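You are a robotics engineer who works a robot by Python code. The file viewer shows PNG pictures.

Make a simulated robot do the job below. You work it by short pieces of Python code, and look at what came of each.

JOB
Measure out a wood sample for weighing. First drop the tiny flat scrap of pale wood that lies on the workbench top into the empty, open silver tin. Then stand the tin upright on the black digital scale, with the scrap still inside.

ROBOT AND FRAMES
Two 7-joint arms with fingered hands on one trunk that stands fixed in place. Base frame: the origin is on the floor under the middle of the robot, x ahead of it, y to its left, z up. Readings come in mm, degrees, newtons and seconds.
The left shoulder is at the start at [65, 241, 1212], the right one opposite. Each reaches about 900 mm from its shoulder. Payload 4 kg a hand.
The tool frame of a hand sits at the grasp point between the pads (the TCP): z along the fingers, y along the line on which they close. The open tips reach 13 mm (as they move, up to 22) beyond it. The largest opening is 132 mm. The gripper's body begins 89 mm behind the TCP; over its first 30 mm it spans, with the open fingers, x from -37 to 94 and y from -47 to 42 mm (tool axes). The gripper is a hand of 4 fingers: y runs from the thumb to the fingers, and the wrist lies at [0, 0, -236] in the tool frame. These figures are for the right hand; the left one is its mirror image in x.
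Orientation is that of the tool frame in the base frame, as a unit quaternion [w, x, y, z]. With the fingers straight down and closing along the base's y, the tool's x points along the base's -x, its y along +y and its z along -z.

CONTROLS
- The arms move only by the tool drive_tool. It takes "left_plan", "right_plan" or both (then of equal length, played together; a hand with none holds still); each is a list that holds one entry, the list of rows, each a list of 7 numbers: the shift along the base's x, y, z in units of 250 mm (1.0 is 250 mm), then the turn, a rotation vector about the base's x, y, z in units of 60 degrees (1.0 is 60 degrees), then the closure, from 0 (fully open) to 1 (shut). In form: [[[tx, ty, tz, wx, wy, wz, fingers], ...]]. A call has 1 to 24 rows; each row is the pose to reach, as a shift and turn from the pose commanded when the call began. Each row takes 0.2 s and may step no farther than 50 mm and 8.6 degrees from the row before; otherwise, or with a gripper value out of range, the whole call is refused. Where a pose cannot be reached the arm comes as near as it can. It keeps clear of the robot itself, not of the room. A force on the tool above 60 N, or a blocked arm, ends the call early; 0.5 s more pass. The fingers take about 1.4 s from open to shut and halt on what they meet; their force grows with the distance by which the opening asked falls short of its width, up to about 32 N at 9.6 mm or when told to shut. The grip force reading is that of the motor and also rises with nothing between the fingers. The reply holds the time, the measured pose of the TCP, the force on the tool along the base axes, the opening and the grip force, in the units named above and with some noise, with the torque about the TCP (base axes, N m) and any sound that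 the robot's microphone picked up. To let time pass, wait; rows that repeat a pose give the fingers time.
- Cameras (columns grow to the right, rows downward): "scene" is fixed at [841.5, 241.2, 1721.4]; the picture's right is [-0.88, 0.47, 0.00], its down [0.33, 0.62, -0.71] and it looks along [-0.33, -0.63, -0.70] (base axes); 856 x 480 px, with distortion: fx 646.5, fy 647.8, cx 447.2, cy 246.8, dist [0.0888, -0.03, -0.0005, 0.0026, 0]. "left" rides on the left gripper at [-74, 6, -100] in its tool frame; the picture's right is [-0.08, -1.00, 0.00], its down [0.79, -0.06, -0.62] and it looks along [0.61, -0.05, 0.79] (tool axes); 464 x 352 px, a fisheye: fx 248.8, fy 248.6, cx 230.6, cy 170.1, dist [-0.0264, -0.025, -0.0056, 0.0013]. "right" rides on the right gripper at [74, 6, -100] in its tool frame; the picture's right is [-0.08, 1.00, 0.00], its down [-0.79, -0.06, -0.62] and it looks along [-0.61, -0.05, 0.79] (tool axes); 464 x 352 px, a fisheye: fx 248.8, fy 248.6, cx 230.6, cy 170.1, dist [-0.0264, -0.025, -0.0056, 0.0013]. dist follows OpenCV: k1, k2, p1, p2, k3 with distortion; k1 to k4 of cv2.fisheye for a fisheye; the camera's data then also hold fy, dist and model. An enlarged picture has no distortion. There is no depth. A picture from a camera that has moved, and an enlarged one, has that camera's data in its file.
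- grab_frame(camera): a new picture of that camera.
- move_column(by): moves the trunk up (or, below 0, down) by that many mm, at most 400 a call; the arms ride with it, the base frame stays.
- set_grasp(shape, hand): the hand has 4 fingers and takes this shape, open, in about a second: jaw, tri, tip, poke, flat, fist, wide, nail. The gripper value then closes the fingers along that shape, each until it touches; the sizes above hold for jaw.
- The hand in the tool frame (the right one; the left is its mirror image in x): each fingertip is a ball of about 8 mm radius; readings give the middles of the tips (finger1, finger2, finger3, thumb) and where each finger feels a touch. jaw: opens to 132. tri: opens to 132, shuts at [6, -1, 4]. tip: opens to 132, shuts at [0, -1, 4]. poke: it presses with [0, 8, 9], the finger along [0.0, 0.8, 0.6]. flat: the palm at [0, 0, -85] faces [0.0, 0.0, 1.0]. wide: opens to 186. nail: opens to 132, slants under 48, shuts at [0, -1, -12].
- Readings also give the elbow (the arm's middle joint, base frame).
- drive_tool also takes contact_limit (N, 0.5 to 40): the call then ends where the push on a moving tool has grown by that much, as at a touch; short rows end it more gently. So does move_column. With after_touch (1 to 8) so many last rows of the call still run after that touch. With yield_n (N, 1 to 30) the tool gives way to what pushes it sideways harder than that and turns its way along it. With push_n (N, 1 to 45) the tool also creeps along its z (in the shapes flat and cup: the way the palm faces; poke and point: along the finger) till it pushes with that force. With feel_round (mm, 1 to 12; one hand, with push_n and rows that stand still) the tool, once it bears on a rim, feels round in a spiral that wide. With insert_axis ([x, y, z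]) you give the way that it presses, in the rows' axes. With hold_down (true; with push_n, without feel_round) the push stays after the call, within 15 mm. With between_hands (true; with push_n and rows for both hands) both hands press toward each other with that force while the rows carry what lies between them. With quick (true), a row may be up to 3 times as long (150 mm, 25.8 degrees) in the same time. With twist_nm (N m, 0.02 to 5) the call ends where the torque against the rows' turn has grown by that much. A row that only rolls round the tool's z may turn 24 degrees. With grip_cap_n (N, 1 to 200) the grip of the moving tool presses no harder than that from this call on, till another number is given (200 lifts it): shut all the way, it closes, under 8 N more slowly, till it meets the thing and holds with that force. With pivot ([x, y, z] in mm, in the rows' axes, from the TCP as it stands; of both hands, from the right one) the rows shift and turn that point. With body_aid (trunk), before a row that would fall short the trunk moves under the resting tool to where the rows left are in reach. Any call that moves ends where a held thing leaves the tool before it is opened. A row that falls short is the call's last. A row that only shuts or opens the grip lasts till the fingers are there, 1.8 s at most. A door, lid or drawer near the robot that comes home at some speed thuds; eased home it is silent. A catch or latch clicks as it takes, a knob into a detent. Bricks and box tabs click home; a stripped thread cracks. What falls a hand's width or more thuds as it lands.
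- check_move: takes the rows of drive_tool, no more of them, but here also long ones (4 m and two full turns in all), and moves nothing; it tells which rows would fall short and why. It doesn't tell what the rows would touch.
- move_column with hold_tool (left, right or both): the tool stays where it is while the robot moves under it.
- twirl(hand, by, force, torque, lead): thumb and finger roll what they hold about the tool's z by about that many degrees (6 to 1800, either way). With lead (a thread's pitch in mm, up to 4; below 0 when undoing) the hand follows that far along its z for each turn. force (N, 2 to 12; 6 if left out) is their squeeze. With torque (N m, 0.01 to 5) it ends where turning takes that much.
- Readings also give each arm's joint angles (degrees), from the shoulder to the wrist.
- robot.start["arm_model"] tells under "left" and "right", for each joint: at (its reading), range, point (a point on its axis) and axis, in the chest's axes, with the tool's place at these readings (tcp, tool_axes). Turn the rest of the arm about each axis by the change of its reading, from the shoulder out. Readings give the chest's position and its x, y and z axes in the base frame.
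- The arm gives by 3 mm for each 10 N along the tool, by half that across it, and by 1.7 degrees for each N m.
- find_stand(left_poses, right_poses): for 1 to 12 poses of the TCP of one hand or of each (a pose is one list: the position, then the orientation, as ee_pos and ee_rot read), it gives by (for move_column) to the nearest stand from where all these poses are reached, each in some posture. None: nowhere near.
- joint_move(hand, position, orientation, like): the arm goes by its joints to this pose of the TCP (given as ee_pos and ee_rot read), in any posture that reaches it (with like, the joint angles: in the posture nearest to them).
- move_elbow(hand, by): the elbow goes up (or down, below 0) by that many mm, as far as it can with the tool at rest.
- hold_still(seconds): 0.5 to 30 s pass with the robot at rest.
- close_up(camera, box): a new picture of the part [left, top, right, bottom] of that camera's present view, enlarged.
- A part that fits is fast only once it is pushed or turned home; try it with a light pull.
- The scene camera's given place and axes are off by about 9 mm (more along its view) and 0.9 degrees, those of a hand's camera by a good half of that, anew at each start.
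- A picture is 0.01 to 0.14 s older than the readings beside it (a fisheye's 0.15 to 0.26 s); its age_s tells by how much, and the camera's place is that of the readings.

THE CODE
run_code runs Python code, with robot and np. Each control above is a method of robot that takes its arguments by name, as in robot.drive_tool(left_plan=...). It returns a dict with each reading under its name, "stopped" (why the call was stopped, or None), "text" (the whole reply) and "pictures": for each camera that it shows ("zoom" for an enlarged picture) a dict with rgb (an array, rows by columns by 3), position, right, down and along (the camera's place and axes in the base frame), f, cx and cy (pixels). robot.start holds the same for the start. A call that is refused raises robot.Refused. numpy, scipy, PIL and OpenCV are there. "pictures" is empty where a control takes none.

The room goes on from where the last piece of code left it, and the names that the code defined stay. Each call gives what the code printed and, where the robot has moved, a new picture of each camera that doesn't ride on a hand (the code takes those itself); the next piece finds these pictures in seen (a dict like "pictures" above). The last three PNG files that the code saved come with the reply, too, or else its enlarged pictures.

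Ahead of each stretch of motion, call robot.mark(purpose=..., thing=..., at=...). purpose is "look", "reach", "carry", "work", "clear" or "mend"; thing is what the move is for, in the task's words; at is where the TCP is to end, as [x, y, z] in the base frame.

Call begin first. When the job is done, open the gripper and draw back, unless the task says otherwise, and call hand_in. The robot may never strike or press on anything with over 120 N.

Request:
begin()

```text
The code runs in /workdir/runs/start0.
t: 0.0
left_ee_pos: [454.9, -61.3, 1180.2]
left_ee_rot: [0.0, 0.0, 1.0, 0.0]
left_force: [-0.3, 0.5, 0.4]
left_moment: [-0.02, -0.02, 0.03]
left_opening: 131.7
left_gripper_force: 0.1
left_shape: jaw
left_fingertips: [[-22.5, 74.1, 4.1], [0.6, 74.0, 5.8], [22.9, 74.4, 5.2], [-0.1, -75.2, 4.5]]
left_joint angles: [130.2, 4.1, 78.0, 82.9, 127.6, 87.1, -16.1]
left_elbow: [341.6, 236.9, 1412.4]
right_ee_pos: [408.0, -449.1, 1230.6]
right_ee_rot: [-0.001, 0.0, 1.0, 0.0]
right_force: [-0.8, -0.1, -1.0]
right_moment: [0.03, 0.0, -0.03]
right_opening: 132.1
right_gripper_force: 0.1
right_shape: jaw
right_fingertips: [[22.9, 73.8, 5.0], [-0.1, 74.2, 5.0], [-22.8, 74.0, 5.2], [0.3, -74.6, 3.8]]
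right_joint angles: [169.6, 66.1, 38.4, 99.2, -62.1, -107.3, -65.5]
right_elbow: [125.7, -546.4, 1357.2]
trunk travel left (down, up): [-225.0, 126.0]
chest position: [44.8, 0.4, 1214.2]
chest axes: [[0.9983, 0.0, -0.059], [0.0, 1.0, 0.0], [0.059, 0.0, 0.9983]]
at 0 s; pictures: scene
```

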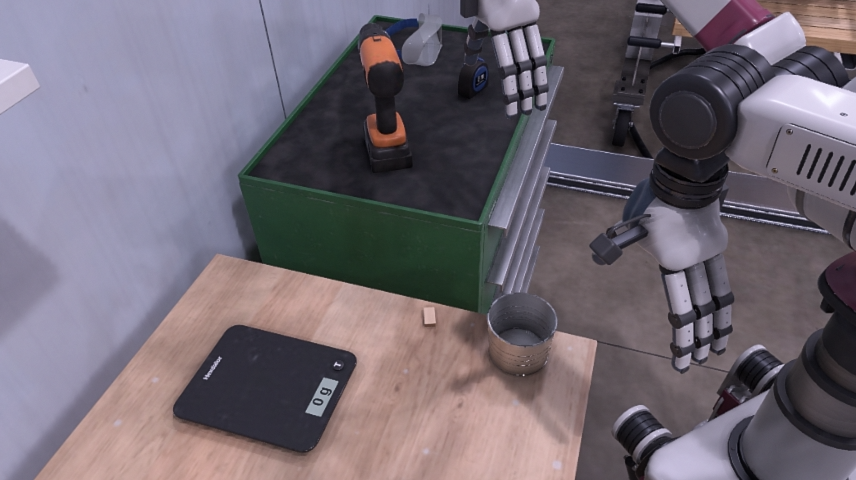

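```python
import numpy as np, cv2
from PIL import Image
s=robot.start
for k,v in s.items():
    if k not in('pictures',): print(k, v if k!='text' else '')
for k,v in s['pictures'].items():
    print(k,{a:b for a,b in v.items() if a!='rgb'})
z1=robot.close_up(camera='scene',box=[400,270,600,400])
print({a:b for a,b in z1['pictures']['zoom'].items() if a!='rgb'})
Image.fromarray(z1['pictures']['zoom']['rgb']).save('z1.png')
L0=robot.grab_frame(camera='left'); R0=robot.grab_frame(camera='right')
print({a:b for a,b in L0['pictures']['left'].items() if a!='rgb'})
Image.fromarray(L0['pictures']['left']['rgb']).save('l0.png')
Image.fromarray(R0['pictures']['right']['rgb']).save('r0.png')
```

```text
stopped None
text 
t 0.0
left_ee_pos [454.9, -61.3, 1180.2]
left_ee_rot [0.0, 0.0, 1.0, 0.0]
left_force [-0.3, 0.5, 0.4]
left_moment [-0.02, -0.02, 0.03]
left_opening 131.7
left_gripper_force 0.1
left_shape jaw
left_fingertips [[-22.5, 74.1, 4.1], [0.6, 74.0, 5.8], [22.9, 74.4, 5.2], [-0.1, -75.2, 4.5]]
left_joint angles [130.2, 4.1, 78.0, 82.9, 127.6, 87.1, -16.1]
left_elbow [341.6, 236.9, 1412.4]
right_ee_pos [408.0, -449.1, 1230.6]
right_ee_rot [-0.001, 0.0, 1.0, 0.0]
right_force [-0.8, -0.1, -1.0]
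right_moment [0.03, 0.0, -0.03]
right_opening 132.1
right_gripper_force 0.1
right_shape jaw
right_fingertips [[22.9, 73.8, 5.0], [-0.1, 74.2, 5.0], [-22.8, 74.0, 5.2], [0.3, -74.6, 3.8]]
right_joint angles [169.6, 66.1, 38.4, 99.2, -62.1, -107.3, -65.5]
right_elbow [125.7, -546.4, 1357.2]
trunk travel left (down, up) [-225.0, 126.0]
chest position [44.8, 0.4, 1214.2]
chest axes [[0.9983, 0.0, -0.059], [0.0, 1.0, 0.0], [0.059, 0.0, 0.9983]]
arm_model {'left': {'at': [130.25, 4.14, 78.01, 82.95, 127.56, 87.15, -16.12], 'range': [[-66.0, 170.0], [-23.0, 147.0], [-147.0, 147.0], [2.0, 144.0], [-164.0, 164.0], [-115.0, 115.0], [-172.0, 172.0]], 'point': [[20.0, 170.2, 0.0], [20.0, 241.2, 0.0], [98.4, 248.6, 66.4], [287.0, 236.3, 217.7], [337.7, 144.8, 234.3], [398.0, -61.8, 227.2], [401.3, -61.8, 172.3]], 'axis': [[0.0, -1.0, 0.0], [-0.6461, 0.0, 0.7633], [-0.7613, -0.0722, -0.6444], [0.6206, 0.2072, -0.7563], [-0.2802, 0.9594, 0.0329], [0.9589, 0.2781, 0.057], [-0.0594, 0.0002, 0.9982]], 'slides': [False, False, False, False, False, False, False], 'tcp': [412.1, -61.9, -8.8], 'tool_axes': [[-0.9982, -0.0005, -0.0594], [-0.0005, 1.0, -0.0003], [0.0594, -0.0002, -0.9982]]}, 'right': {'at': [169.6, 66.15, 38.44, 99.23, -62.09, -107.34, -65.54], 'range': [[-66.0, 170.0], [-23.0, 147.0], [-147.0, 147.0], [2.0, 144.0], [-164.0, 164.0], [-115.0, 115.0], [-172.0, 172.0]], 'point': [[20.0, -170.2, 0.0], [20.0, -241.2, 0.0], [27.5, -335.4, 40.9], [71.6, -547.4, 149.2], [164.3, -533.7, 198.5], [347.4, -448.6, 273.6], [350.6, -448.6, 218.7]], 'axis': [[0.0, -1.0, 0.0], [0.9836, 0.0, -0.1806], [0.073, -0.9146, 0.3977], [-0.4821, 0.3167, 0.8169], [0.8501, 0.3947, 0.3486], [0.4131, -0.9104, 0.0237], [0.0585, 0.0006, -0.9983]], 'slides': [False, False, False, False, False, False, False], 'tcp':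 [361.2, -448.5, 37.7], 'tool_axes': [[-0.9983, 0.0003, -0.0585], [0.0003, 1.0, 0.0006], [0.0585, 0.0006, -0.9983]]}}
scene {'position': array([ 841.5,  241.2, 1721.4]), 'right': array([-0.882 ,  0.4712,  0.    ]), 'down': array([ 0.3317,  0.621 , -0.7101]), 'along': array([-0.3346, -0.6264, -0.7041]), 'f': 646.5, 'cx': 447.2, 'cy': 246.8, 'fy': 647.8, 'dist': array([ 0.0888, -0.03  , -0.0005,  0.0026,  0.    ]), 'model': 'radial', 'age_s': 0.028}
right {'position': array([ 334.7, -443.3, 1328.4]), 'right': array([ 7.82e-02,  9.97e-01, -2.00e-04]), 'down': array([ 0.7859, -0.0615,  0.6154]), 'along': array([ 0.6135, -0.0482, -0.7883]), 'f': 248.8, 'cx': 230.6, 'cy': 170.1, 'fy': 248.6, 'dist': array([-0.0264, -0.025 , -0.0056,  0.0013]), 'model': 'fisheye', 'age_s': 0.224}
left {'position': array([ 530.3,  -57.3, 1282.1]), 'right': array([ 0.0769, -0.9971,  0.0019]), 'down': array([-0.7853, -0.0594,  0.6162]), 'along': array([-0.6142, -0.049 , -0.7876]), 'f': 248.8, 'cx': 230.6, 'cy': 170.1, 'fy': 248.6, 'dist': array([-0.0264, -0.025 , -0.0056,  0.0013]), 'model': 'fisheye', 'age_s': 0.231}
{'position': array([ 841.5,  241.2, 1721.4]), 'right': array([-0.882 ,  0.4712,  0.    ]), 'down': array([ 0.3317,  0.621 , -0.7101]), 'along': array([-0.3346, -0.6264, -0.7041]), 'f': 2397.2, 'cx': 234.0, 'cy': -85.4, 'age_s': 0.028}
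{'position': array([ 530.3,  -57.3, 1282.1]), 'right': array([ 0.0769, -0.9971,  0.0019]), 'down': array([-0.7853, -0.0594,  0.6162]), 'along': array([-0.6142, -0.049 , -0.7876]), 'f': 248.8, 'cx': 230.6, 'cy': 170.1, 'fy': 248.6, 'dist': array([-0.0264, -0.025 , -0.0056,  0.0013]), 'model': 'fisheye', 'age_s': 0.231}
at 0 s; pictures: z1.png, l0.png, r0.png
```

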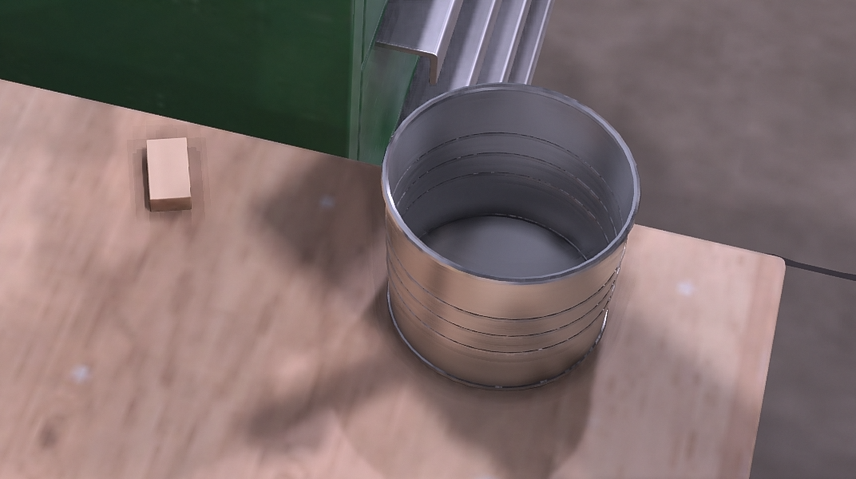

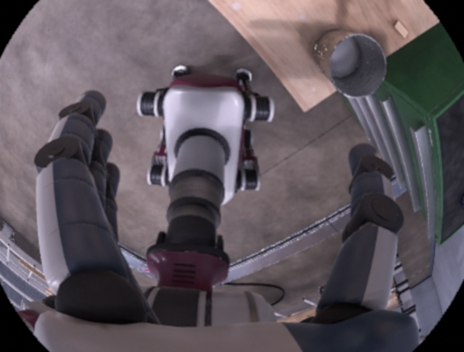

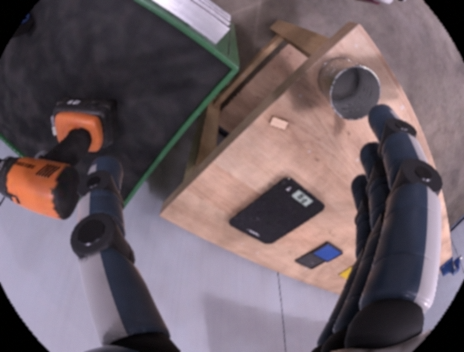

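```python
def ray(p,u,v):
    m=p.get('model')
    K=np.array([[p['f'],0,p['cx']],[0,p.get('fy',p['f']),p['cy']],[0,0,1.]])
    pt=np.array([[[u,v]]],float)
    if m=='fisheye': x,y=cv2.fisheye.undistortPoints(pt,K,np.array(p['dist'],float))[0,0]
    elif m=='radial': x,y=cv2.undistortPoints(pt,K,np.array(p['dist'],float))[0,0]
    else: x,y=(u-p['cx'])/p['f'],(v-p['cy'])/p.get('fy',p['f'])
    d=x*np.array(p['right'])+y*np.array(p['down'])+np.array(p['along'])
    return np.array(p['position'],float),d/np.linalg.norm(d)
def proj(p,X):
    X=np.atleast_2d(np.array(X,float))-np.array(p['position'])
    C=np.stack([X@np.array(p['right']),X@np.array(p['down']),X@np.array(p['along'])],1)
    K=np.array([[p['f'],0,p['cx']],[0,p.get('fy',p['f']),p['cy']],[0,0,1.]])
    m=p.get('model')
    if m=='fisheye': return cv2.fisheye.projectPoints(C[None],np.zeros(3),np.zeros(3),K,np.array(p['dist'],float))[0][0]
    if m=='radial': return cv2.projectPoints(C,np.zeros(3),np.zeros(3),K,np.array(p['dist'],float))[0][:,0]
    return np.stack([K[0,0]*C[:,0]/C[:,2]+K[0,2],K[1,1]*C[:,1]/C[:,2]+K[1,2]],1)
def tri(rs):
    A=np.zeros((3,3));b=np.zeros(3)
    for o,d in rs:
        M=np.eye(3)-np.outer(d,d);A+=M;b+=M@o
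    X=np.linalg.solve(A,b)
    return X,[float(np.linalg.norm(np.cross(X-o,d))) for o,d in rs]
def onz(p,u,v,z):
    o,d=ray(p,u,v);return o+d*(z-o[2])/d[2]
def meta(p): return {a:b for a,b in p.items() if a!='rgb'}
def zoom(cam,box,name):
    p=robot.close_up(camera=cam,box=box)['pictures']['zoom']
    Image.fromarray(p['rgb']).save(name); return p
np.set_printoptions(precision=1,suppress=True)
ZS=z1['pictures']['zoom']
ZL=zoom('left',[290,0,440,114],'zl.png')
ZR=zoom('right',[250,30,400,144],'zr.png')
ZR2=zoom('right',[210,160,370,282],'zr2.png')
print(meta(ZL),meta(ZR),ZL['rgb'].shape)
```

```text
{'position': array([ 530.3,  -57.3, 1282.1]), 'right': array([ 0.1, -1. ,  0. ]), 'down': array([-0.8, -0.1,  0.6]), 'along': array([-0.6, -0. , -0.8]), 'f': 243.0, 'cx': -57.3, 'cy': 520.9, 'age_s': 0.231} {'position': array([ 334.7, -443.3, 1328.4]), 'right': array([ 0.1,  1. , -0. ]), 'down': array([ 0.8, -0.1,  0.6]), 'along': array([ 0.6, -0. , -0.8]), 'f': 492.6, 'cx': -38.9, 'cy': 465.8, 'age_s': 0.224} (464, 464, 3)
at 0 s; pictures: zl.png, zr.png, zr2.png
```

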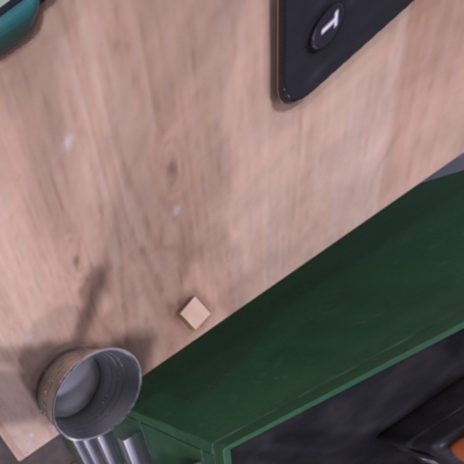

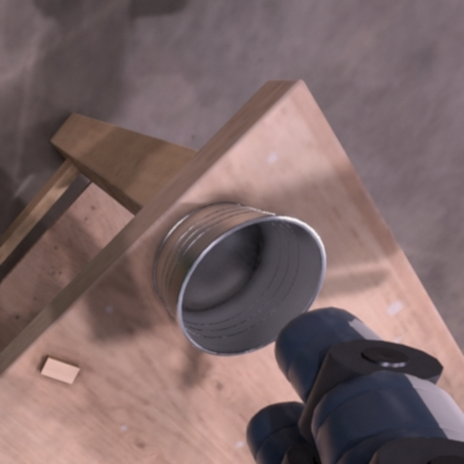

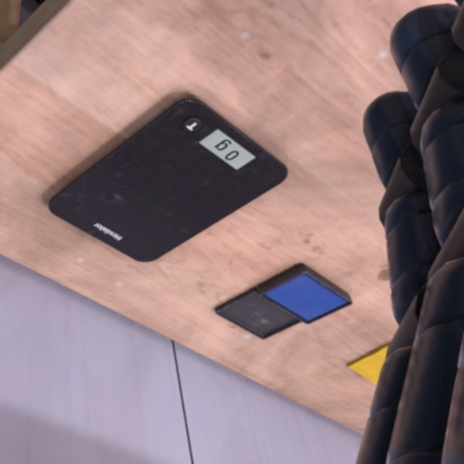

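```python
S0=robot.start['pictures']['scene']
def T(*a):
    return tri([ray(p,u,v) for p,u,v in a])
print('scrap',T((ZS,168,168),(ZL,195,312),(ZR,60,371)))
print(T((ZS,168,168),(ZL,195,312)),T((ZS,168,168),(ZR,60,371)),T((ZL,195,312),(ZR,60,371)))
print('table corner',T((ZS,784,259),(ZL,20,460),(ZR,301,81)))
print('white spot',T((ZS,685,289),(ZR,273,158)))
print('white spot2',T((ZS,80,374),(ZL,176,210),(ZR,124,429)))
print('T button',T((S0,338,365),(ZL,328,25),(ZR2,192,125)))
ZS2=zoom('scene',[405,298,455,334],'a.png')
ZL2=zoom('left',[385,15,417,47],'b.png')
ZR3=zoom('right',[262,107,294,139],'c.png')
print(meta(ZS2),meta(ZL2),meta(ZR3))
```

```text
scrap (array([ 561.5, -361.8,  900.5]), [9.480348515896978, 10.493476725347843, 4.23735482850571])
(array([ 566.7, -329.5,  940.9]), [3.2765380726621203, 3.276538072662031]) (array([ 555.1, -364.1,  903.9]), [3.9744051542815746, 3.974405154281717]) (array([ 569.8, -364.7,  888.3]), [2.964701585622038, 2.9647015856219614])
table corner (array([ 352.7, -202.9,  889.9]), [14.442842496303566, 13.051012113131577, 2.467131666782847])
white spot (array([ 392.7, -209.1,  894.6]), [6.9873552148843805, 6.987355214884299])
white spot2 (array([ 637.8, -289.5,  893.7]), [7.488546493493255, 7.520497919553541, 4.537290974704789])
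T button (array([ 725.3, -334.5,  911.9]), [5.9874018785228795, 7.246935291715909, 4.280400572164014])
{'position': array([ 841.5,  241.2, 1721.4]), 'right': array([-0.9,  0.5,  0. ]), 'down': array([ 0.3,  0.6, -0.7]), 'along': array([-0.3, -0.6, -0.7]), 'f': 8649.4, 'cx': 658.2, 'cy': -683.3, 'age_s': 0.028} {'position': array([ 530.3,  -57.3, 1282.1]), 'right': array([ 0.1, -1. ,  0. ]), 'down': array([-0.8, -0.1,  0.6]), 'along': array([-0.6, -0. , -0.8]), 'f': 975.1, 'cx': -815.0, 'cy': 1089.2, 'age_s': 0.231} {'position': array([ 334.7, -443.3, 1328.4]), 'right': array([ 0.1,  1. , -0. ]), 'down': array([ 0.8, -0.1,  0.6]), 'along': array([ 0.6, -0. , -0.8]), 'f': 1730.9, 'cx': -110.2, 'cy': 571.9, 'age_s': 0.224}
at 0 s; pictures: a.png, b.png, c.png
```

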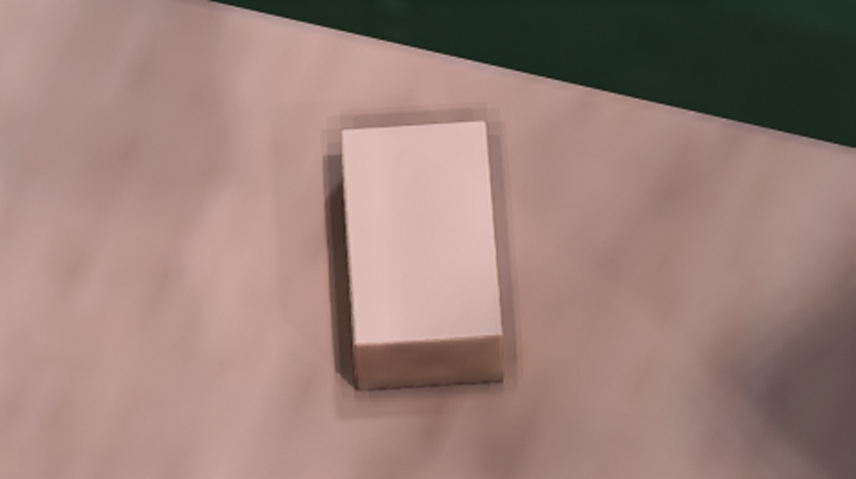

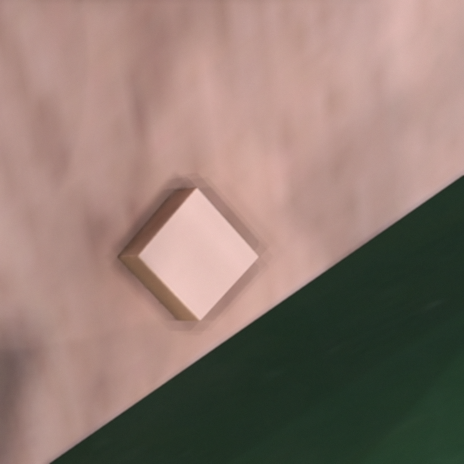

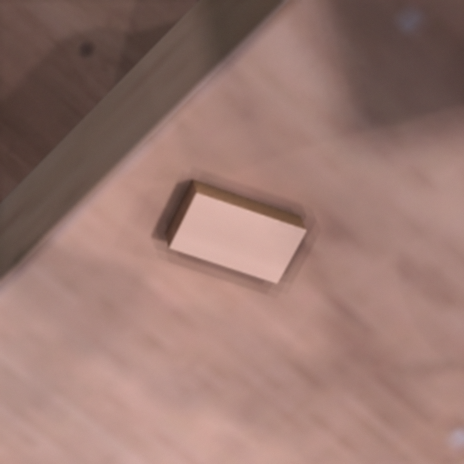

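```python
ZSt=zoom('scene',[450,282,614,382],'a.png')
ZSs=zoom('scene',[150,315,400,460],'b.png')
ZRt=zoom('right',[315,50,395,130],'c.png')
print(meta(ZSt),meta(ZSs),meta(ZRt))
```

```text
{'position': array([ 841.5,  241.2, 1721.4]), 'right': array([-0.9,  0.5,  0. ]), 'down': array([ 0.3,  0.6, -0.7]), 'along': array([-0.3, -0.6, -0.7]), 'f': 3112.3, 'cx': 23.1, 'cy': -168.2, 'age_s': 0.028} {'position': array([ 841.5,  241.2, 1721.4]), 'right': array([-0.9,  0.5,  0. ]), 'down': array([ 0.3,  0.6, -0.7]), 'along': array([-0.3, -0.6, -0.7]), 'f': 2153.7, 'cx': 994.4, 'cy': -223.8, 'age_s': 0.028} {'position': array([ 334.7, -443.3, 1328.4]), 'right': array([ 0.1,  1. , -0. ]), 'down': array([ 0.8, -0.1,  0.6]), 'along': array([ 0.6, -0. , -0.8]), 'f': 835.3, 'cx': -298.9, 'cy': 581.8, 'age_s': 0.224}
at 0 s; pictures: a.png, b.png, c.png
```

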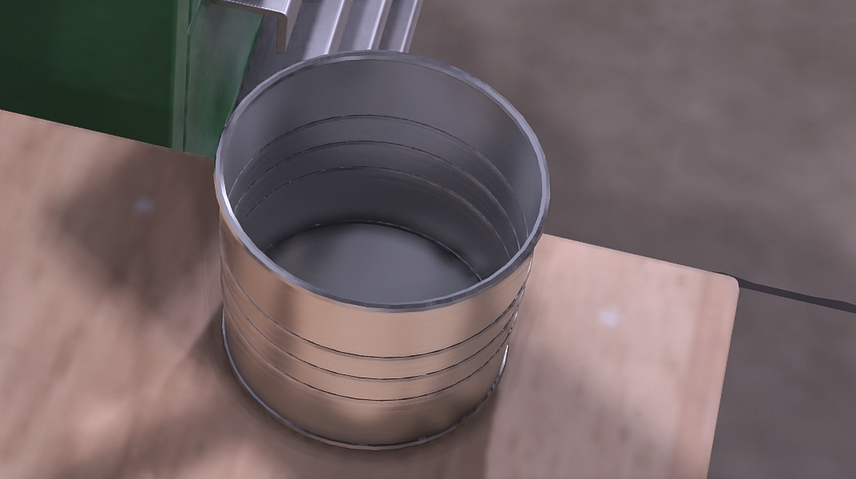

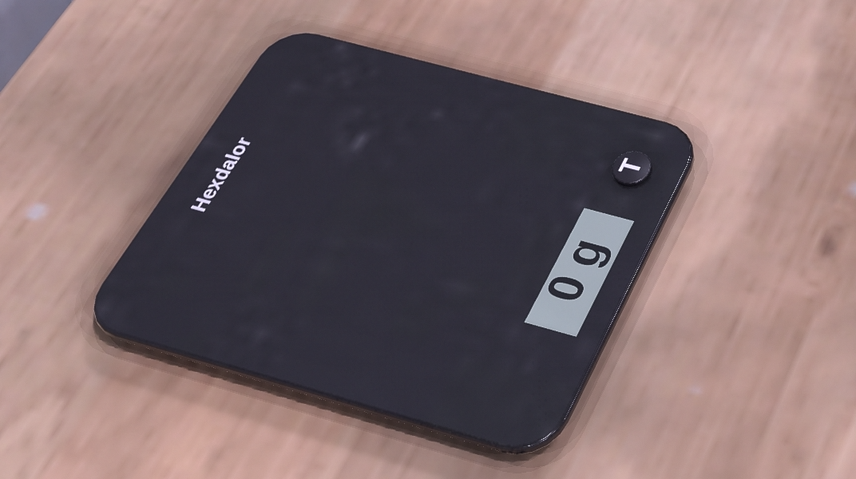

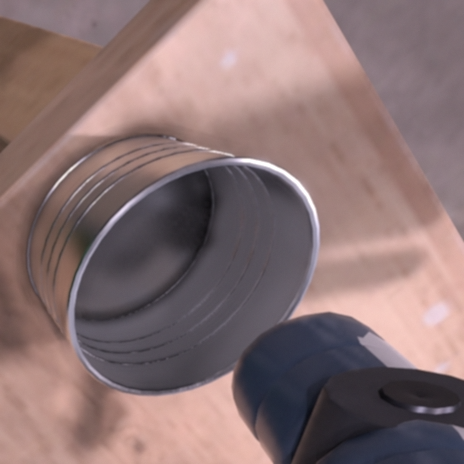

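```python
ZLt=zoom('left',[310,25,392,107],'a.png')
ZRs=zoom('right',[222,160,332,260],'b.png')
ZSh=zoom('scene',[620,260,800,390],'c.png')
print(meta(ZLt),meta(ZRs),meta(ZSh))
```

```text
{'position': array([ 530.3,  -57.3, 1282.1]), 'right': array([ 0.1, -1. ,  0. ]), 'down': array([-0.8, -0.1,  0.6]), 'along': array([-0.6, -0. , -0.8]), 'f': 751.5, 'cx': -255.7, 'cy': 656.9, 'age_s': 0.231} {'position': array([ 334.7, -443.3, 1328.4]), 'right': array([ 0.1,  1. , -0. ]), 'down': array([ 0.8, -0.1,  0.6]), 'along': array([ 0.6, -0. , -0.8]), 'f': 935.9, 'cx': 33.9, 'cy': 61.3, 'age_s': 0.224} {'position': array([ 841.5,  241.2, 1721.4]), 'right': array([-0.9,  0.5,  0. ]), 'down': array([ 0.3,  0.6, -0.7]), 'along': array([-0.3, -0.6, -0.7]), 'f': 2412.4, 'cx': -531.5, 'cy': -48.5, 'age_s': 0.028}
at 0 s; pictures: a.png, b.png, c.png
```

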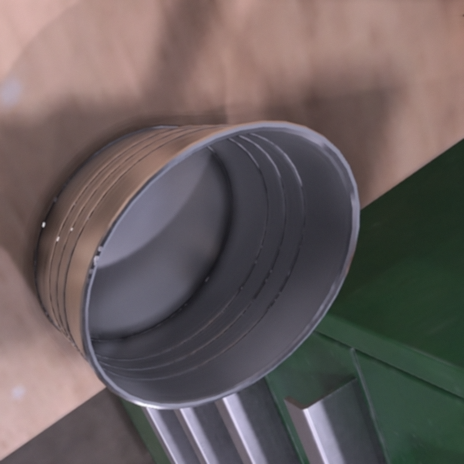

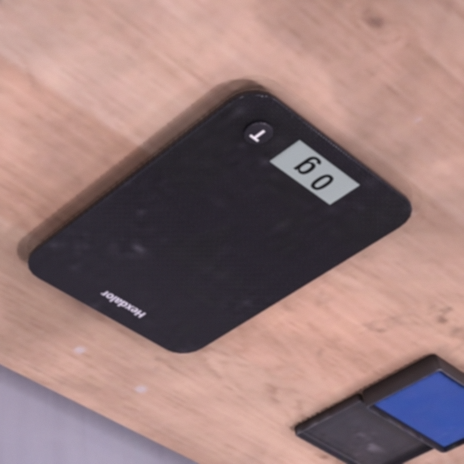

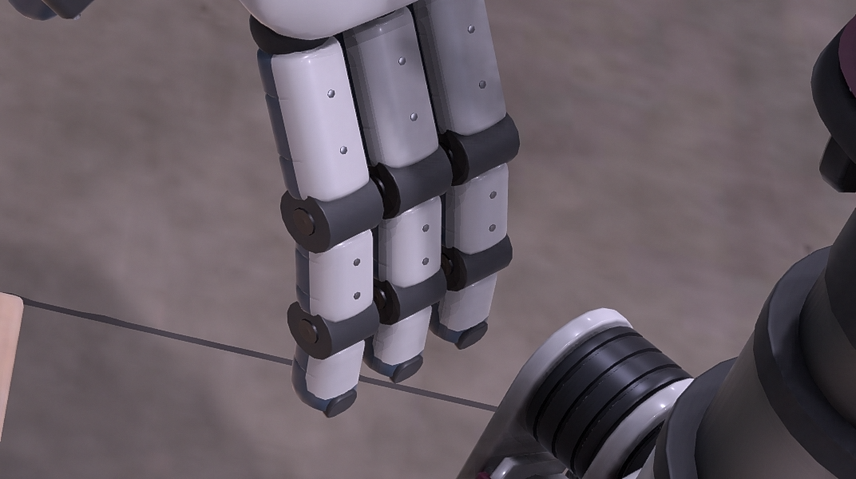

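```python
for nm,p,pts in [('S',ZS2,[(342,129),(485,121),(501,335),(355,344)]),('R',ZR3,[(168,246),(196,192),(307,228),(277,283)]),('L',ZL2,[(197,188),(259,257),(199,321),(137,256)])]:
    print(nm,[onz(p,u,v,902)[:2] for u,v in pts])
for nm,p,pts in [('S',ZSs,[(584,208),(634,221),(577,337),(525,322),(631,166)]),('R',ZRs,[(270,161),(300,140),(360,184),(330,205),(258,134)])]:
    print(nm,[onz(p,u,v,912)[:2] for u,v in pts])
# fingertips in scene
lp=np.array(s['left_ee_pos']);rp=np.array(s['right_ee_pos'])
ft=np.array(s['left_fingertips'])*[-1,1,-1]+lp
print(ft,proj(ZSh,ft))
ftr=np.array(s['right_fingertips'])*[-1,1,-1]+rp
print(ftr,proj(S0,ftr))
print('R cam',proj(R0['pictures']['right'],ftr))
print('L cam',proj(L0['pictures']['left'],ft))
ZSr=zoom('scene',[470,50,590,130],'a.png');print(proj(ZSr,ftr))
```

```text
S [array([ 553.2, -381. ]), array([ 537.1, -373.9]), array([ 550.7, -343.3]), array([ 566.8, -350.3])]
R [array([ 560.2, -385. ]), array([ 544.7, -377.9]), array([ 557.7, -347.6]), array([ 573.9, -354.7])]
L [array([ 584. , -345.9]), array([ 571.1, -375.1]), array([ 555.6, -368. ]), array([ 568.5, -338.8])]
S [array([ 745.9, -324.6]), array([ 728.8, -307.7]), array([ 771.1, -265. ]), array([ 788.1, -282.2]), array([ 719.3, -335.8])]
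R [array([ 747.7, -329.9]), array([ 731.4, -313.2]), array([ 772.3, -272. ]), array([ 790.1, -288.6]), array([ 724.5, -338.9])]
[[ 477.4   12.8 1176.1]
 [ 454.3   12.7 1174.4]
 [ 432.    13.1 1175. ]
 [ 455.  -136.5 1175.7]] [[262.3 414.8]
 [326.  384.6]
 [389.4 352.6]
 [ -7.6  31.1]]
[[ 385.1 -375.3 1225.6]
 [ 408.1 -374.9 1225.6]
 [ 430.8 -375.1 1225.4]
 [ 407.7 -523.7 1226.8]] [[529.4 113.1]
 [515.2 117.8]
 [500.7 122.5]
 [462.2  67.2]]
R cam [[371.5 115.5]
 [363.9 152.5]
 [354.9 183.2]
 [101.4 169.7]]
L cam [[ 89.7 117.1]
 [ 99.1 151.3]
 [106.3 181.3]
 [353.7 167.2]]
[[425.5 375.9]
 [340.5 403.6]
 [253.7 431. ]
 [ 20.8 101.5]]
at 0 s; pictures: a.png
```

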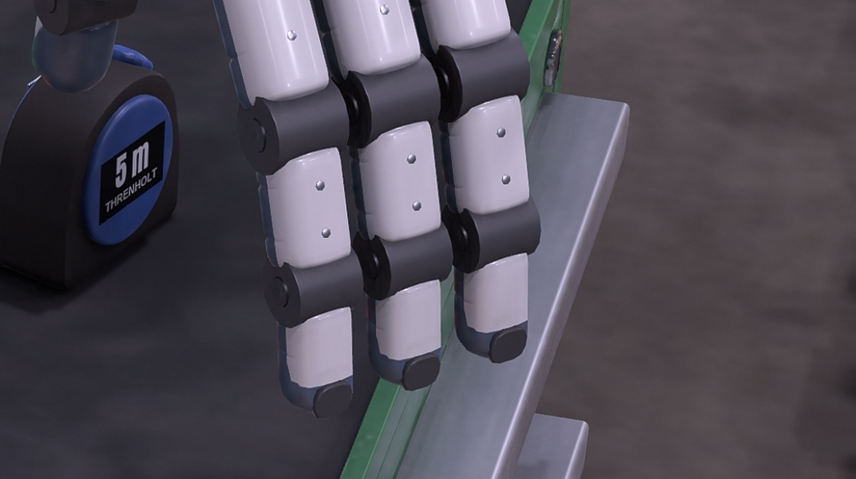

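```python
from PIL import ImageDraw
def overlay(p,pts,name,r=None,scale=1):
    im=Image.fromarray(p['rgb']); 
    if scale!=1: im=im.resize((im.width*scale,im.height*scale),Image.LANCZOS)
    d=ImageDraw.Draw(im)
    for q in proj(p,pts):
        u,v=(q+0.5)*scale-0.5
        d.ellipse([u-1.5,v-1.5,u+1.5,v+1.5],fill=(255,0,0))
    im.save(name)
def ball(c,cam,r=8,n=24):
    d=np.array(c)-cam;d/=np.linalg.norm(d);a=np.cross(d,[0,0,1.]);a/=np.linalg.norm(a);b=np.cross(d,a)
    return [c+r*(np.cos(t)*a+np.sin(t)*b) for t in np.linspace(0,2*np.pi,n,endpoint=False)]+[c]
ZRf=zoom('right',[335,90,425,210],'a.png')
ZRth=zoom('right',[70,140,140,210],'b.png')
cam=ZRf['position']
overlay(ZRf,np.concatenate([ball(c,cam) for c in ftr[:3]]),'a.png',scale=2)
overlay(ZRth,np.concatenate([ball(c,cam) for c in ftr[3:]]),'b.png',scale=2)
overlay(R0['pictures']['right'],np.concatenate([ball(c,cam) for c in ftr]),'c.png',scale=2)
print(proj(ZRf,ftr),proj(ZRth,ftr))
```

```text
[[ 148.3  139.3]
 [ 108.6  260.4]
 [  73.9  354.9]
 [-701.7  314. ]] [[1681.9  -95.7]
 [1614.3  110.3]
 [1555.4  271.2]
 [ 236.   201.5]]
at 0 s; pictures: a.png, b.png, c.png
```

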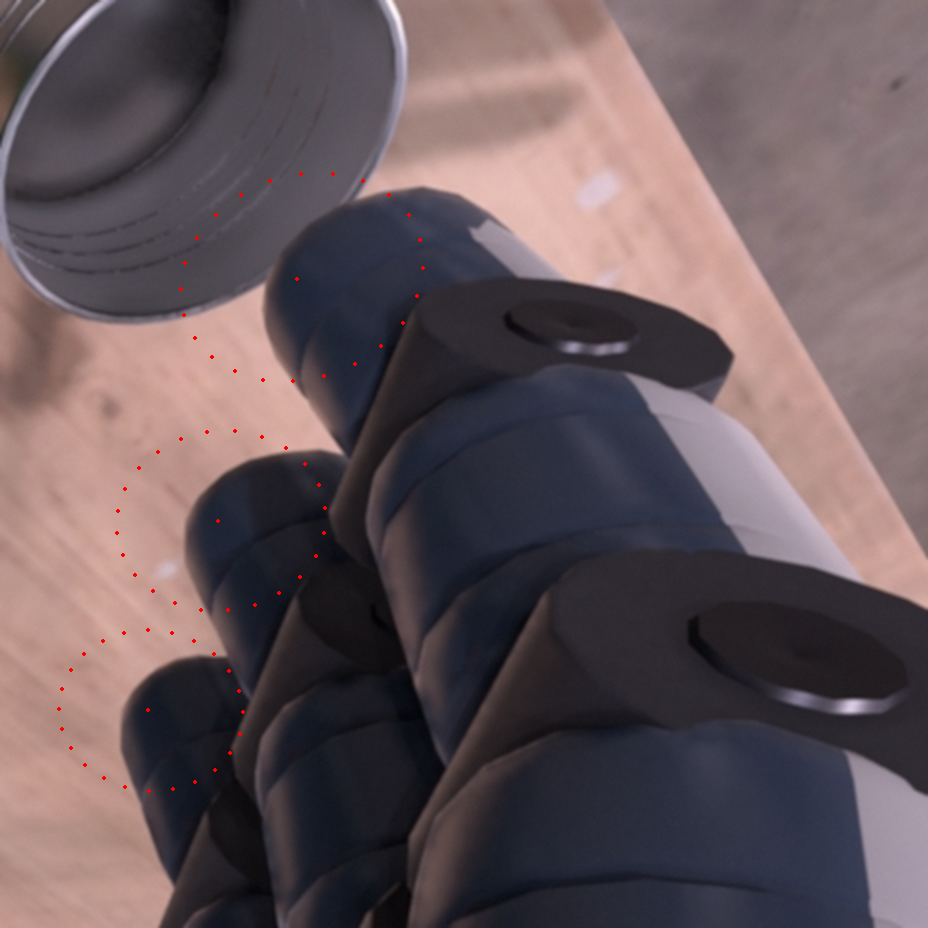

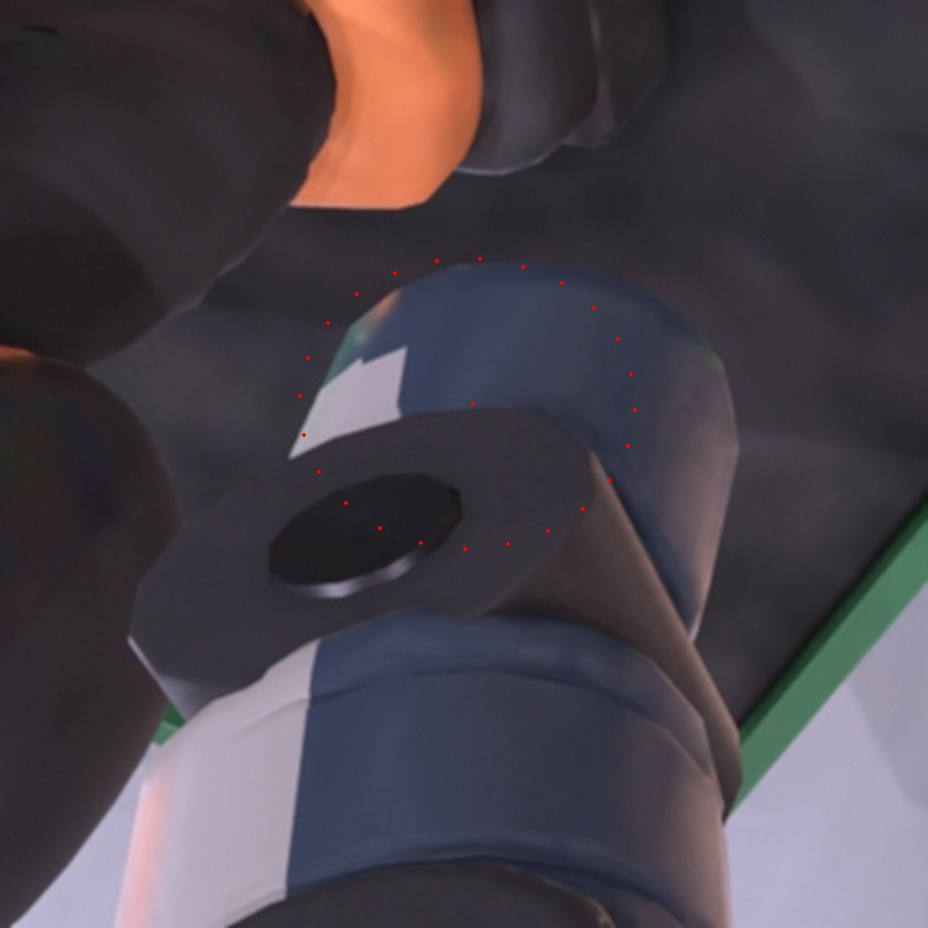

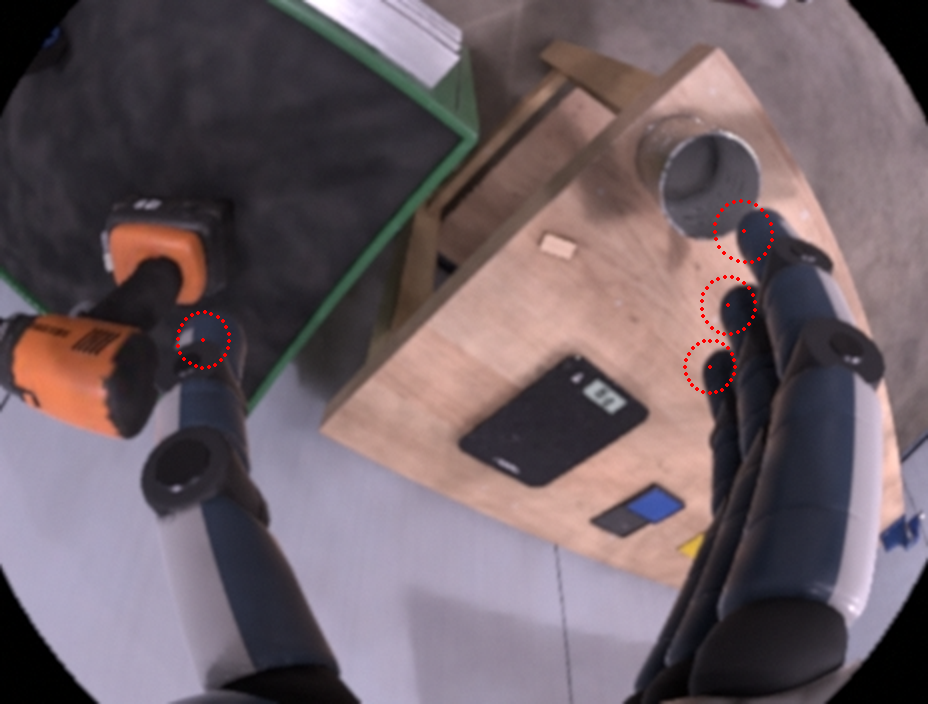

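```python
ZLf=zoom('left',[45,80,145,210],'a.png')
ZLth=zoom('left',[325,130,395,200],'b.png')
cam=ZLf['position']
overlay(ZLf,np.concatenate([ball(c,cam) for c in ft[:3]]),'a.png',scale=2)
overlay(ZLth,np.concatenate([ball(c,cam) for c in ft[3:]]),'b.png',scale=2)
print(proj(ZLf,ft),proj(ZLth,ft))
```

```text
[[ 259.9  167.3]
 [ 303.1  273.3]
 [ 329.3  360.3]
 [1039.6  319.8]] [[-1210.6   -22.4]
 [-1134.3   164.5]
 [-1088.2   317.9]
 [  164.5   246.5]]
at 0 s; pictures: a.png, b.png
```

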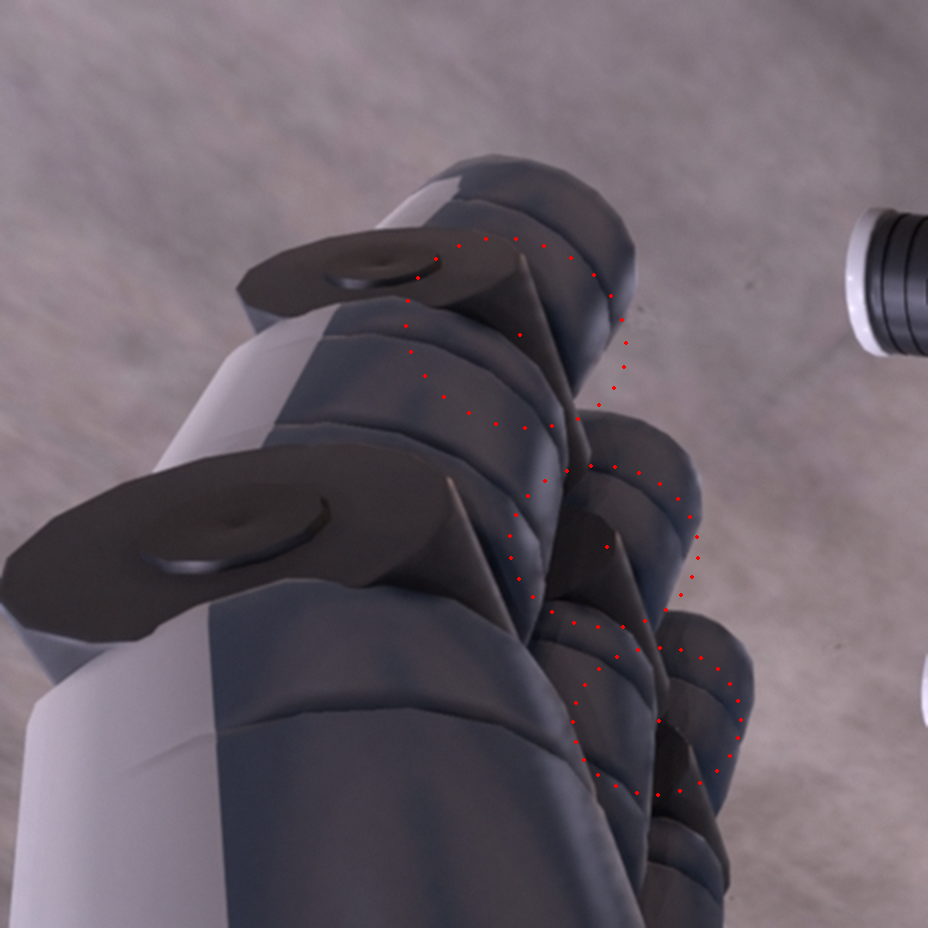

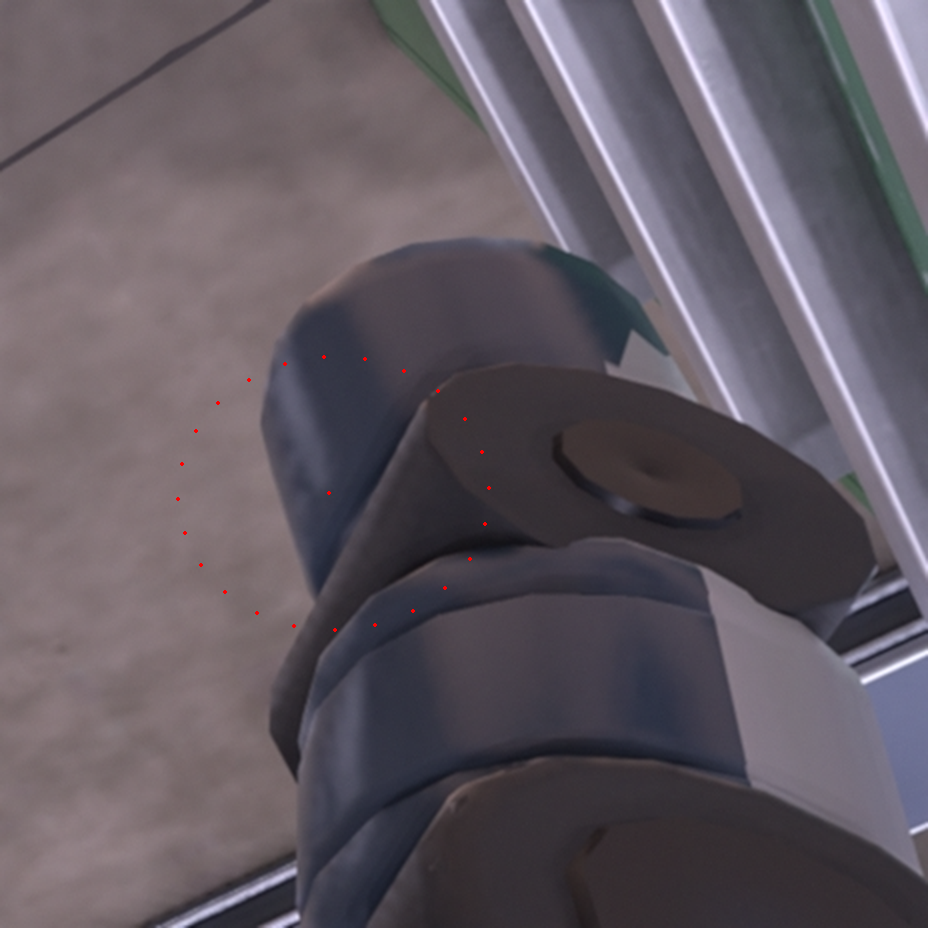

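```python
from scipy.optimize import least_squares
from scipy.spatial.transform import Rotation as Rot
def adj(p,c):
    # c: 3 shift (camera axes) , 3 rot (deg, camera axes)
    M=np.stack([p['right'],p['down'],p['along']],1).astype(float)
    U,_,Vt=np.linalg.svd(M);M=U@Vt
    q=dict(p);q['position']=np.array(p['position'])+M@c[:3]
    M2=M@Rot.from_rotvec(np.radians(c[3:])).as_matrix()
    q['right'],q['down'],q['along']=M2.T
    return q
# observations
known=[('S',ZSh,ft[0],(320,388),6),('S',ZSh,ft[1],(391,353),6),('S',ZSh,ft[2],(455,320),6),
('S',ZSr,ftr[0],(490,332),8),('S',ZSr,ftr[1],(402,358),8),('S',ZSr,ftr[2],(314,385),8),('S',ZSr,ftr[3],(72,55),8),
('R',ZRf,ftr[0],(189,146),8),('R',ZRf,ftr[1],(142,270),8),('R',ZRf,ftr[2],(105,368),8),('R',ZRth,ftr[3],(270,206),12),
('L',ZLf,ft[0],(264,127),8),('L',ZLf,ft[1],(306,247),8),('L',ZLf,ft[2],(336,343),8),('L',ZLth,ft[3],(225,192),12)]
scr_obs=[('S',ZS2,[(342,129),(485,121),(501,335),(355,344)]),('R',ZR3,[(168,246),(196,192),(307,228),(277,283)]),('L',ZL2,[(259,257),(199,321),(137,256),(197,188)])]
scr_bot=[('S',ZS2,2,(503,381)),('S',ZS2,3,(358,389)),('R',ZR3,1,(193,181)),('R',ZR3,2,(304,217)),('L',ZL2,2,(119,257))]
tablepts=[[('S',ZSt,(609,317)),('R',ZRt,(228,61))],[('S',ZSt,(143,205)),('R',ZR3,(411,19))],[('S',ZS,(80,374)),('L',ZL,(176,210)),('R',ZR3,(459,438))],
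 [('S',ZSs,(37,212)),('R',ZRs,(141,389))],[('S',ZSs,(829,243)),('R',ZRs,(376,21)),('L',ZL,(172,169))]]
disp=[[('S',ZSs,a),('R',ZRs,b)] for a,b in zip([(584,208),(634,221),(577,337),(525,322)],[(270,161),(300,140),(360,184),(330,205)])]
rim=[('S',ZSt,[(214,172),(232,112),(300,61),(372,49),(450,66),(520,114),(551,187),(535,248),(470,298),(395,312),(320,297),(250,254),(222,212)]),
('R',ZRt,[(66,320),(84,255),(130,198),(185,165),(245,157),(298,180),(320,235),(305,292),(205,384),(150,395),(95,378)]),
('L',ZLt,[(83,320),(95,255),(135,190),(195,143),(268,121),(330,142),(360,210),(340,290),(285,360),(215,400),(155,409),(103,385)])]
base=[('S',ZSt,[(222,330),(240,381),(300,432),(375,450),(440,437),(490,395),(508,350)]),('R',ZRt,[(27,255),(40,207),(80,162),(145,134)]),('L',ZLt,[(35,270),(48,208),(95,155)])]
def scrap_corners(x,z):
    cx,cy,a,l,w=x;u=np.array([np.cos(a),np.sin(a)]);v=np.array([np.sin(a),-np.cos(a)])
    return np.array([[*(np.array([cx,cy])+su*l/2*u+sv*w/2*v),z] for su,sv in [(-1,1),(-1,-1),(1,-1),(1,1)]])
def unpack(x):
    return dict(S=x[0:6],R=x[6:12],L=x[12:18]),x[18],x[19:24],x[24],x[25:30],x[30]
def res(x):
    C,zt,sc,th,tin,zs=unpack(x);r=[]
    r+=list(C['S']/[5,5,8,.55,.55,.55])+list(C['R']/[3,3,4,.33,.33,.33])+list(C['L']/[3,3,4,.33,.33,.33])
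    for c,p,X,uv,sg in known: r+=list((proj(adj(p,C[c]),X)[0]-uv)/sg)
    top=scrap_corners(sc,zt+th);bot=scrap_corners(sc,zt)
    for c,p,uv in scr_obs: r+=list(((proj(adj(p,C[c]),top)-np.array(uv))/2.5).ravel())
    for c,p,i,uv in scr_bot: r+=list((proj(adj(p,C[c]),bot[i])[0]-uv)/2.5)
    for grp,z,sg in [(tablepts,zt,1.2),(disp,zs,0.8)]:
        for o in grp:
            P=np.array([onz(adj(p,C[c]),*uv,z)[:2] for c,p,uv in o]);r+=list(((P-P.mean(0))/sg).ravel())
    for c,p,uv in rim:
        q=adj(p,C[c]);r+=[(np.linalg.norm(onz(q,*a,zt+tin[3])[:2]-tin[:2])-tin[2])/1.0 for a in uv]
    for c,p,uv in base:
        q=adj(p,C[c]);r+=[(np.linalg.norm(onz(q,*a,zt+1)[:2]-tin[:2])-tin[4])/1.2 for a in uv]
    return np.array(r)
x0=np.r_[np.zeros(18),893,560,-362,np.radians(66),33,17,8,450,-260,50,80,50,910]
sol=least_squares(res,x0,loss='soft_l1')
CAL,zt,sc,th,tin,zs=unpack(sol.x)
np.set_printoptions(precision=2,suppress=True)
print(CAL,zt,sc,np.degrees(sc[2]),th,tin,zs,np.sqrt(np.mean(sol.fun**2)))
print(np.sqrt(np.diag(np.linalg.inv(sol.jac.T@sol.jac))))
print(sol.fun)
```

```text
{'S': array([-11.09,  10.35,   9.75,   0.06,  -0.11,   0.01]), 'R': array([-3.89,  0.05,  1.54,  0.62, -0.4 ,  0.  ]), 'L': array([-3.47,  4.95,  3.86, -0.26,  0.09,  0.41])} 877.4801705486972 [ 562.14 -370.84    1.15   33.95   17.69] 66.09363541809907 8.09650649571923 [ 470.29 -247.     51.38   81.46   45.31] 893.3399833610845 2.949245694193078
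[3.81 4.07 3.23 0.27 0.25 0.19 1.15 1.01 1.08 0.25 0.3  0.21 1.33 1.05
 1.42 0.29 0.24 0.19 2.79 1.52 1.6  0.01 0.35 0.23 0.49 1.22 1.11 0.25
 1.16 0.47 3.1 ]
[ -2.22   2.07   1.22   0.12  -0.19   0.02  -1.3    0.02   0.38   1.87
  -1.2    0.01  -1.16   1.65   0.96  -0.78   0.28   1.25   0.28  -0.37
  -0.88   0.42  -0.92   0.57  -0.29  -0.87   0.03  -0.66   0.12  -0.63
   0.25  -0.24  -0.44  -0.32   0.02  -0.42  -0.05  -0.66   0.34   0.64
  -0.26   0.6    0.14  -0.19  -0.2   -0.68  -1.2    0.06   0.19  -0.09
   0.25  -0.12   0.37   0.62   0.2    0.4    0.46   0.76   0.11   0.29
   0.07   0.86   0.45   0.33  -0.09   0.03   0.38  -0.06   0.13  -0.19
  -0.34  -0.24  -0.05  -1.02  -0.31  -0.84  -0.26  -0.34  -0.86   0.1
  -0.56  -0.07  -0.92  -0.74   0.92   0.74   0.25  -0.16  -0.25   0.16
   0.44   0.7    0.33   0.49  -0.77  -1.19 -19.96 -17.9   19.96  17.9
  -0.15  -0.1   -0.57  -0.26   0.72   0.36   0.16  -0.17  -0.16   0.17
  -0.23  -0.41   0.23   0.41   0.39   0.27  -0.39  -0.27  -0.21   0.18
   0.21  -0.18   0.16   0.31   0.46   0.52  -0.02   0.25   0.27   0.49
   0.04   0.01  -0.44   0.24   0.29   0.8   -0.18  -0.18  -0.13  -0.69
  -0.49  -0.03  -0.29  -0.14  -0.05   0.43  -0.95  -0.26   0.39   0.02
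   0.03  -0.39  -0.3   -0.18  -0.15  -0.76   0.13   0.6    0.24  -0.32
  -0.52  -0.02   0.4    0.62   1.59  -0.12  -0.37  -1.06   0.36  -0.29
   0.51  -0.61]
at 0 s; pictures: none, as the robot has not moved
```

```python
tablepts[3]=[('S',ZSs,(37,212)),('R',ZRs,(141,389))]
for cand in [(141,389),(78,349)]:
    print(onz(adj(ZRs,CAL['R']),*cand,zt))
print(onz(adj(ZSs,CAL['S']),37,212,zt), onz(adj(ZSs,CAL['S']),829,243,zt),onz(adj(ZRs,CAL['R']),376,21,zt),onz(adj(ZL,CAL['L']),172,169,zt))
```

```text
[1022.96 -418.07  877.48]
[ 964.95 -466.91  877.48]
[ 975.05 -461.03  877.48] [ 663.97 -276.31  877.48] [ 663.47 -276.49  877.48] [ 665.01 -275.75  877.48]
at 0 s; pictures: none, as the robot has not moved
```

```python
tablepts[3]=[('S',ZSs,(37,212)),('R',ZRs,(78,349))]
sol=least_squares(res,sol.x,loss='soft_l1')
CAL,zt,sc,th,tin,zs=unpack(sol.x)
print(CAL,zt,sc,np.degrees(sc[2]),th,tin,zs,np.sqrt(np.mean(sol.fun**2)))
print(sol.fun[:18],sol.fun[78:104])
Sc=adj(S0,CAL['S']);Rc=adj(R0['pictures']['right'],CAL['R']);Lc=adj(L0['pictures']['left'],CAL['L'])
print('cab near corner',T((Sc,484,224),(Rc,238,68),(adj(ZL,CAL['L']),224,446)))
print('drill top',T((Sc,385,75),(Rc,65,192)))
print('drill base',T((Sc,385,125),(Rc,78,124)))
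q=adj(ZSs,CAL['S'])
print('scale outline',[onz(q,*a,zs)[:2] for a in [(285,22),(705,128),(545,462),(82,325)]])
print('display',[onz(q,*a,zs)[:2] for a in [(584,208),(634,221),(577,337),(525,322),(631,166)]])
print('table',[onz(Sc,*a,zt)[:2] for a in [(217,254),(597,340),(575,478),(36,478)]])
Zc=zoom('scene',[220,0,600,330],'a.png')
Zrc=zoom('right',[0,0,260,260],'b.png')
```

```text
{'S': array([-6.69,  8.49,  9.71, -0.01, -0.46,  0.29]), 'R': array([-4.61, -1.5 ,  1.03, -0.13, -0.17, -0.27]), 'L': array([-4.05,  5.56,  3.24,  0.05,  0.35,  0.37])} 880.0610885744435 [ 565.18 -370.56    1.15   33.75   17.62] 66.13593906537174 8.474993127449503 [ 472.61 -247.33   51.36   80.06   45.67] 899.1617951286902 0.5071760336275192
[-1.34  1.7   1.21 -0.02 -0.83  0.53 -1.54 -0.5   0.26 -0.4  -0.52 -0.83
 -1.35  1.85  0.81  0.15  1.07  1.12] [-1.08 -0.56 -0.66 -0.01 -0.25  0.22  0.25 -0.22  0.29  0.01 -0.29 -0.01
  0.02  0.15  0.12  0.33 -0.14 -0.48  0.4   0.37 -0.4  -0.37 -0.62 -0.79
  0.17  0.64]
cab near corner (array([ 426.76, -444.86,  967.32]), [4.364929253743351, 1.267050369438608, 4.128296069499636])
drill top (array([ 490.69, -661.14, 1152.48]), [2.198014661819262, 2.1980146618194114])
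drill base (array([ 471.99, -721.32, 1009.14]), [7.226335735919408, 7.226335735919491])
scale outline [array([ 848.74, -501.55]), array([ 694.84, -347.84]), array([ 815.44, -225.62]), array([ 968.45, -379.22])]
display [array([ 759.  , -333.18]), array([ 741.86, -316.21]), array([ 784.21, -273.44]), array([ 801.25, -290.79]), array([ 732.4 , -344.32])]
table [array([ 833.14, -684.93]), array([ 352.2 , -207.62]), array([516.88, -40.9 ]), array([1139.55, -382.11])]
at 0 s; pictures: a.png, b.png
```

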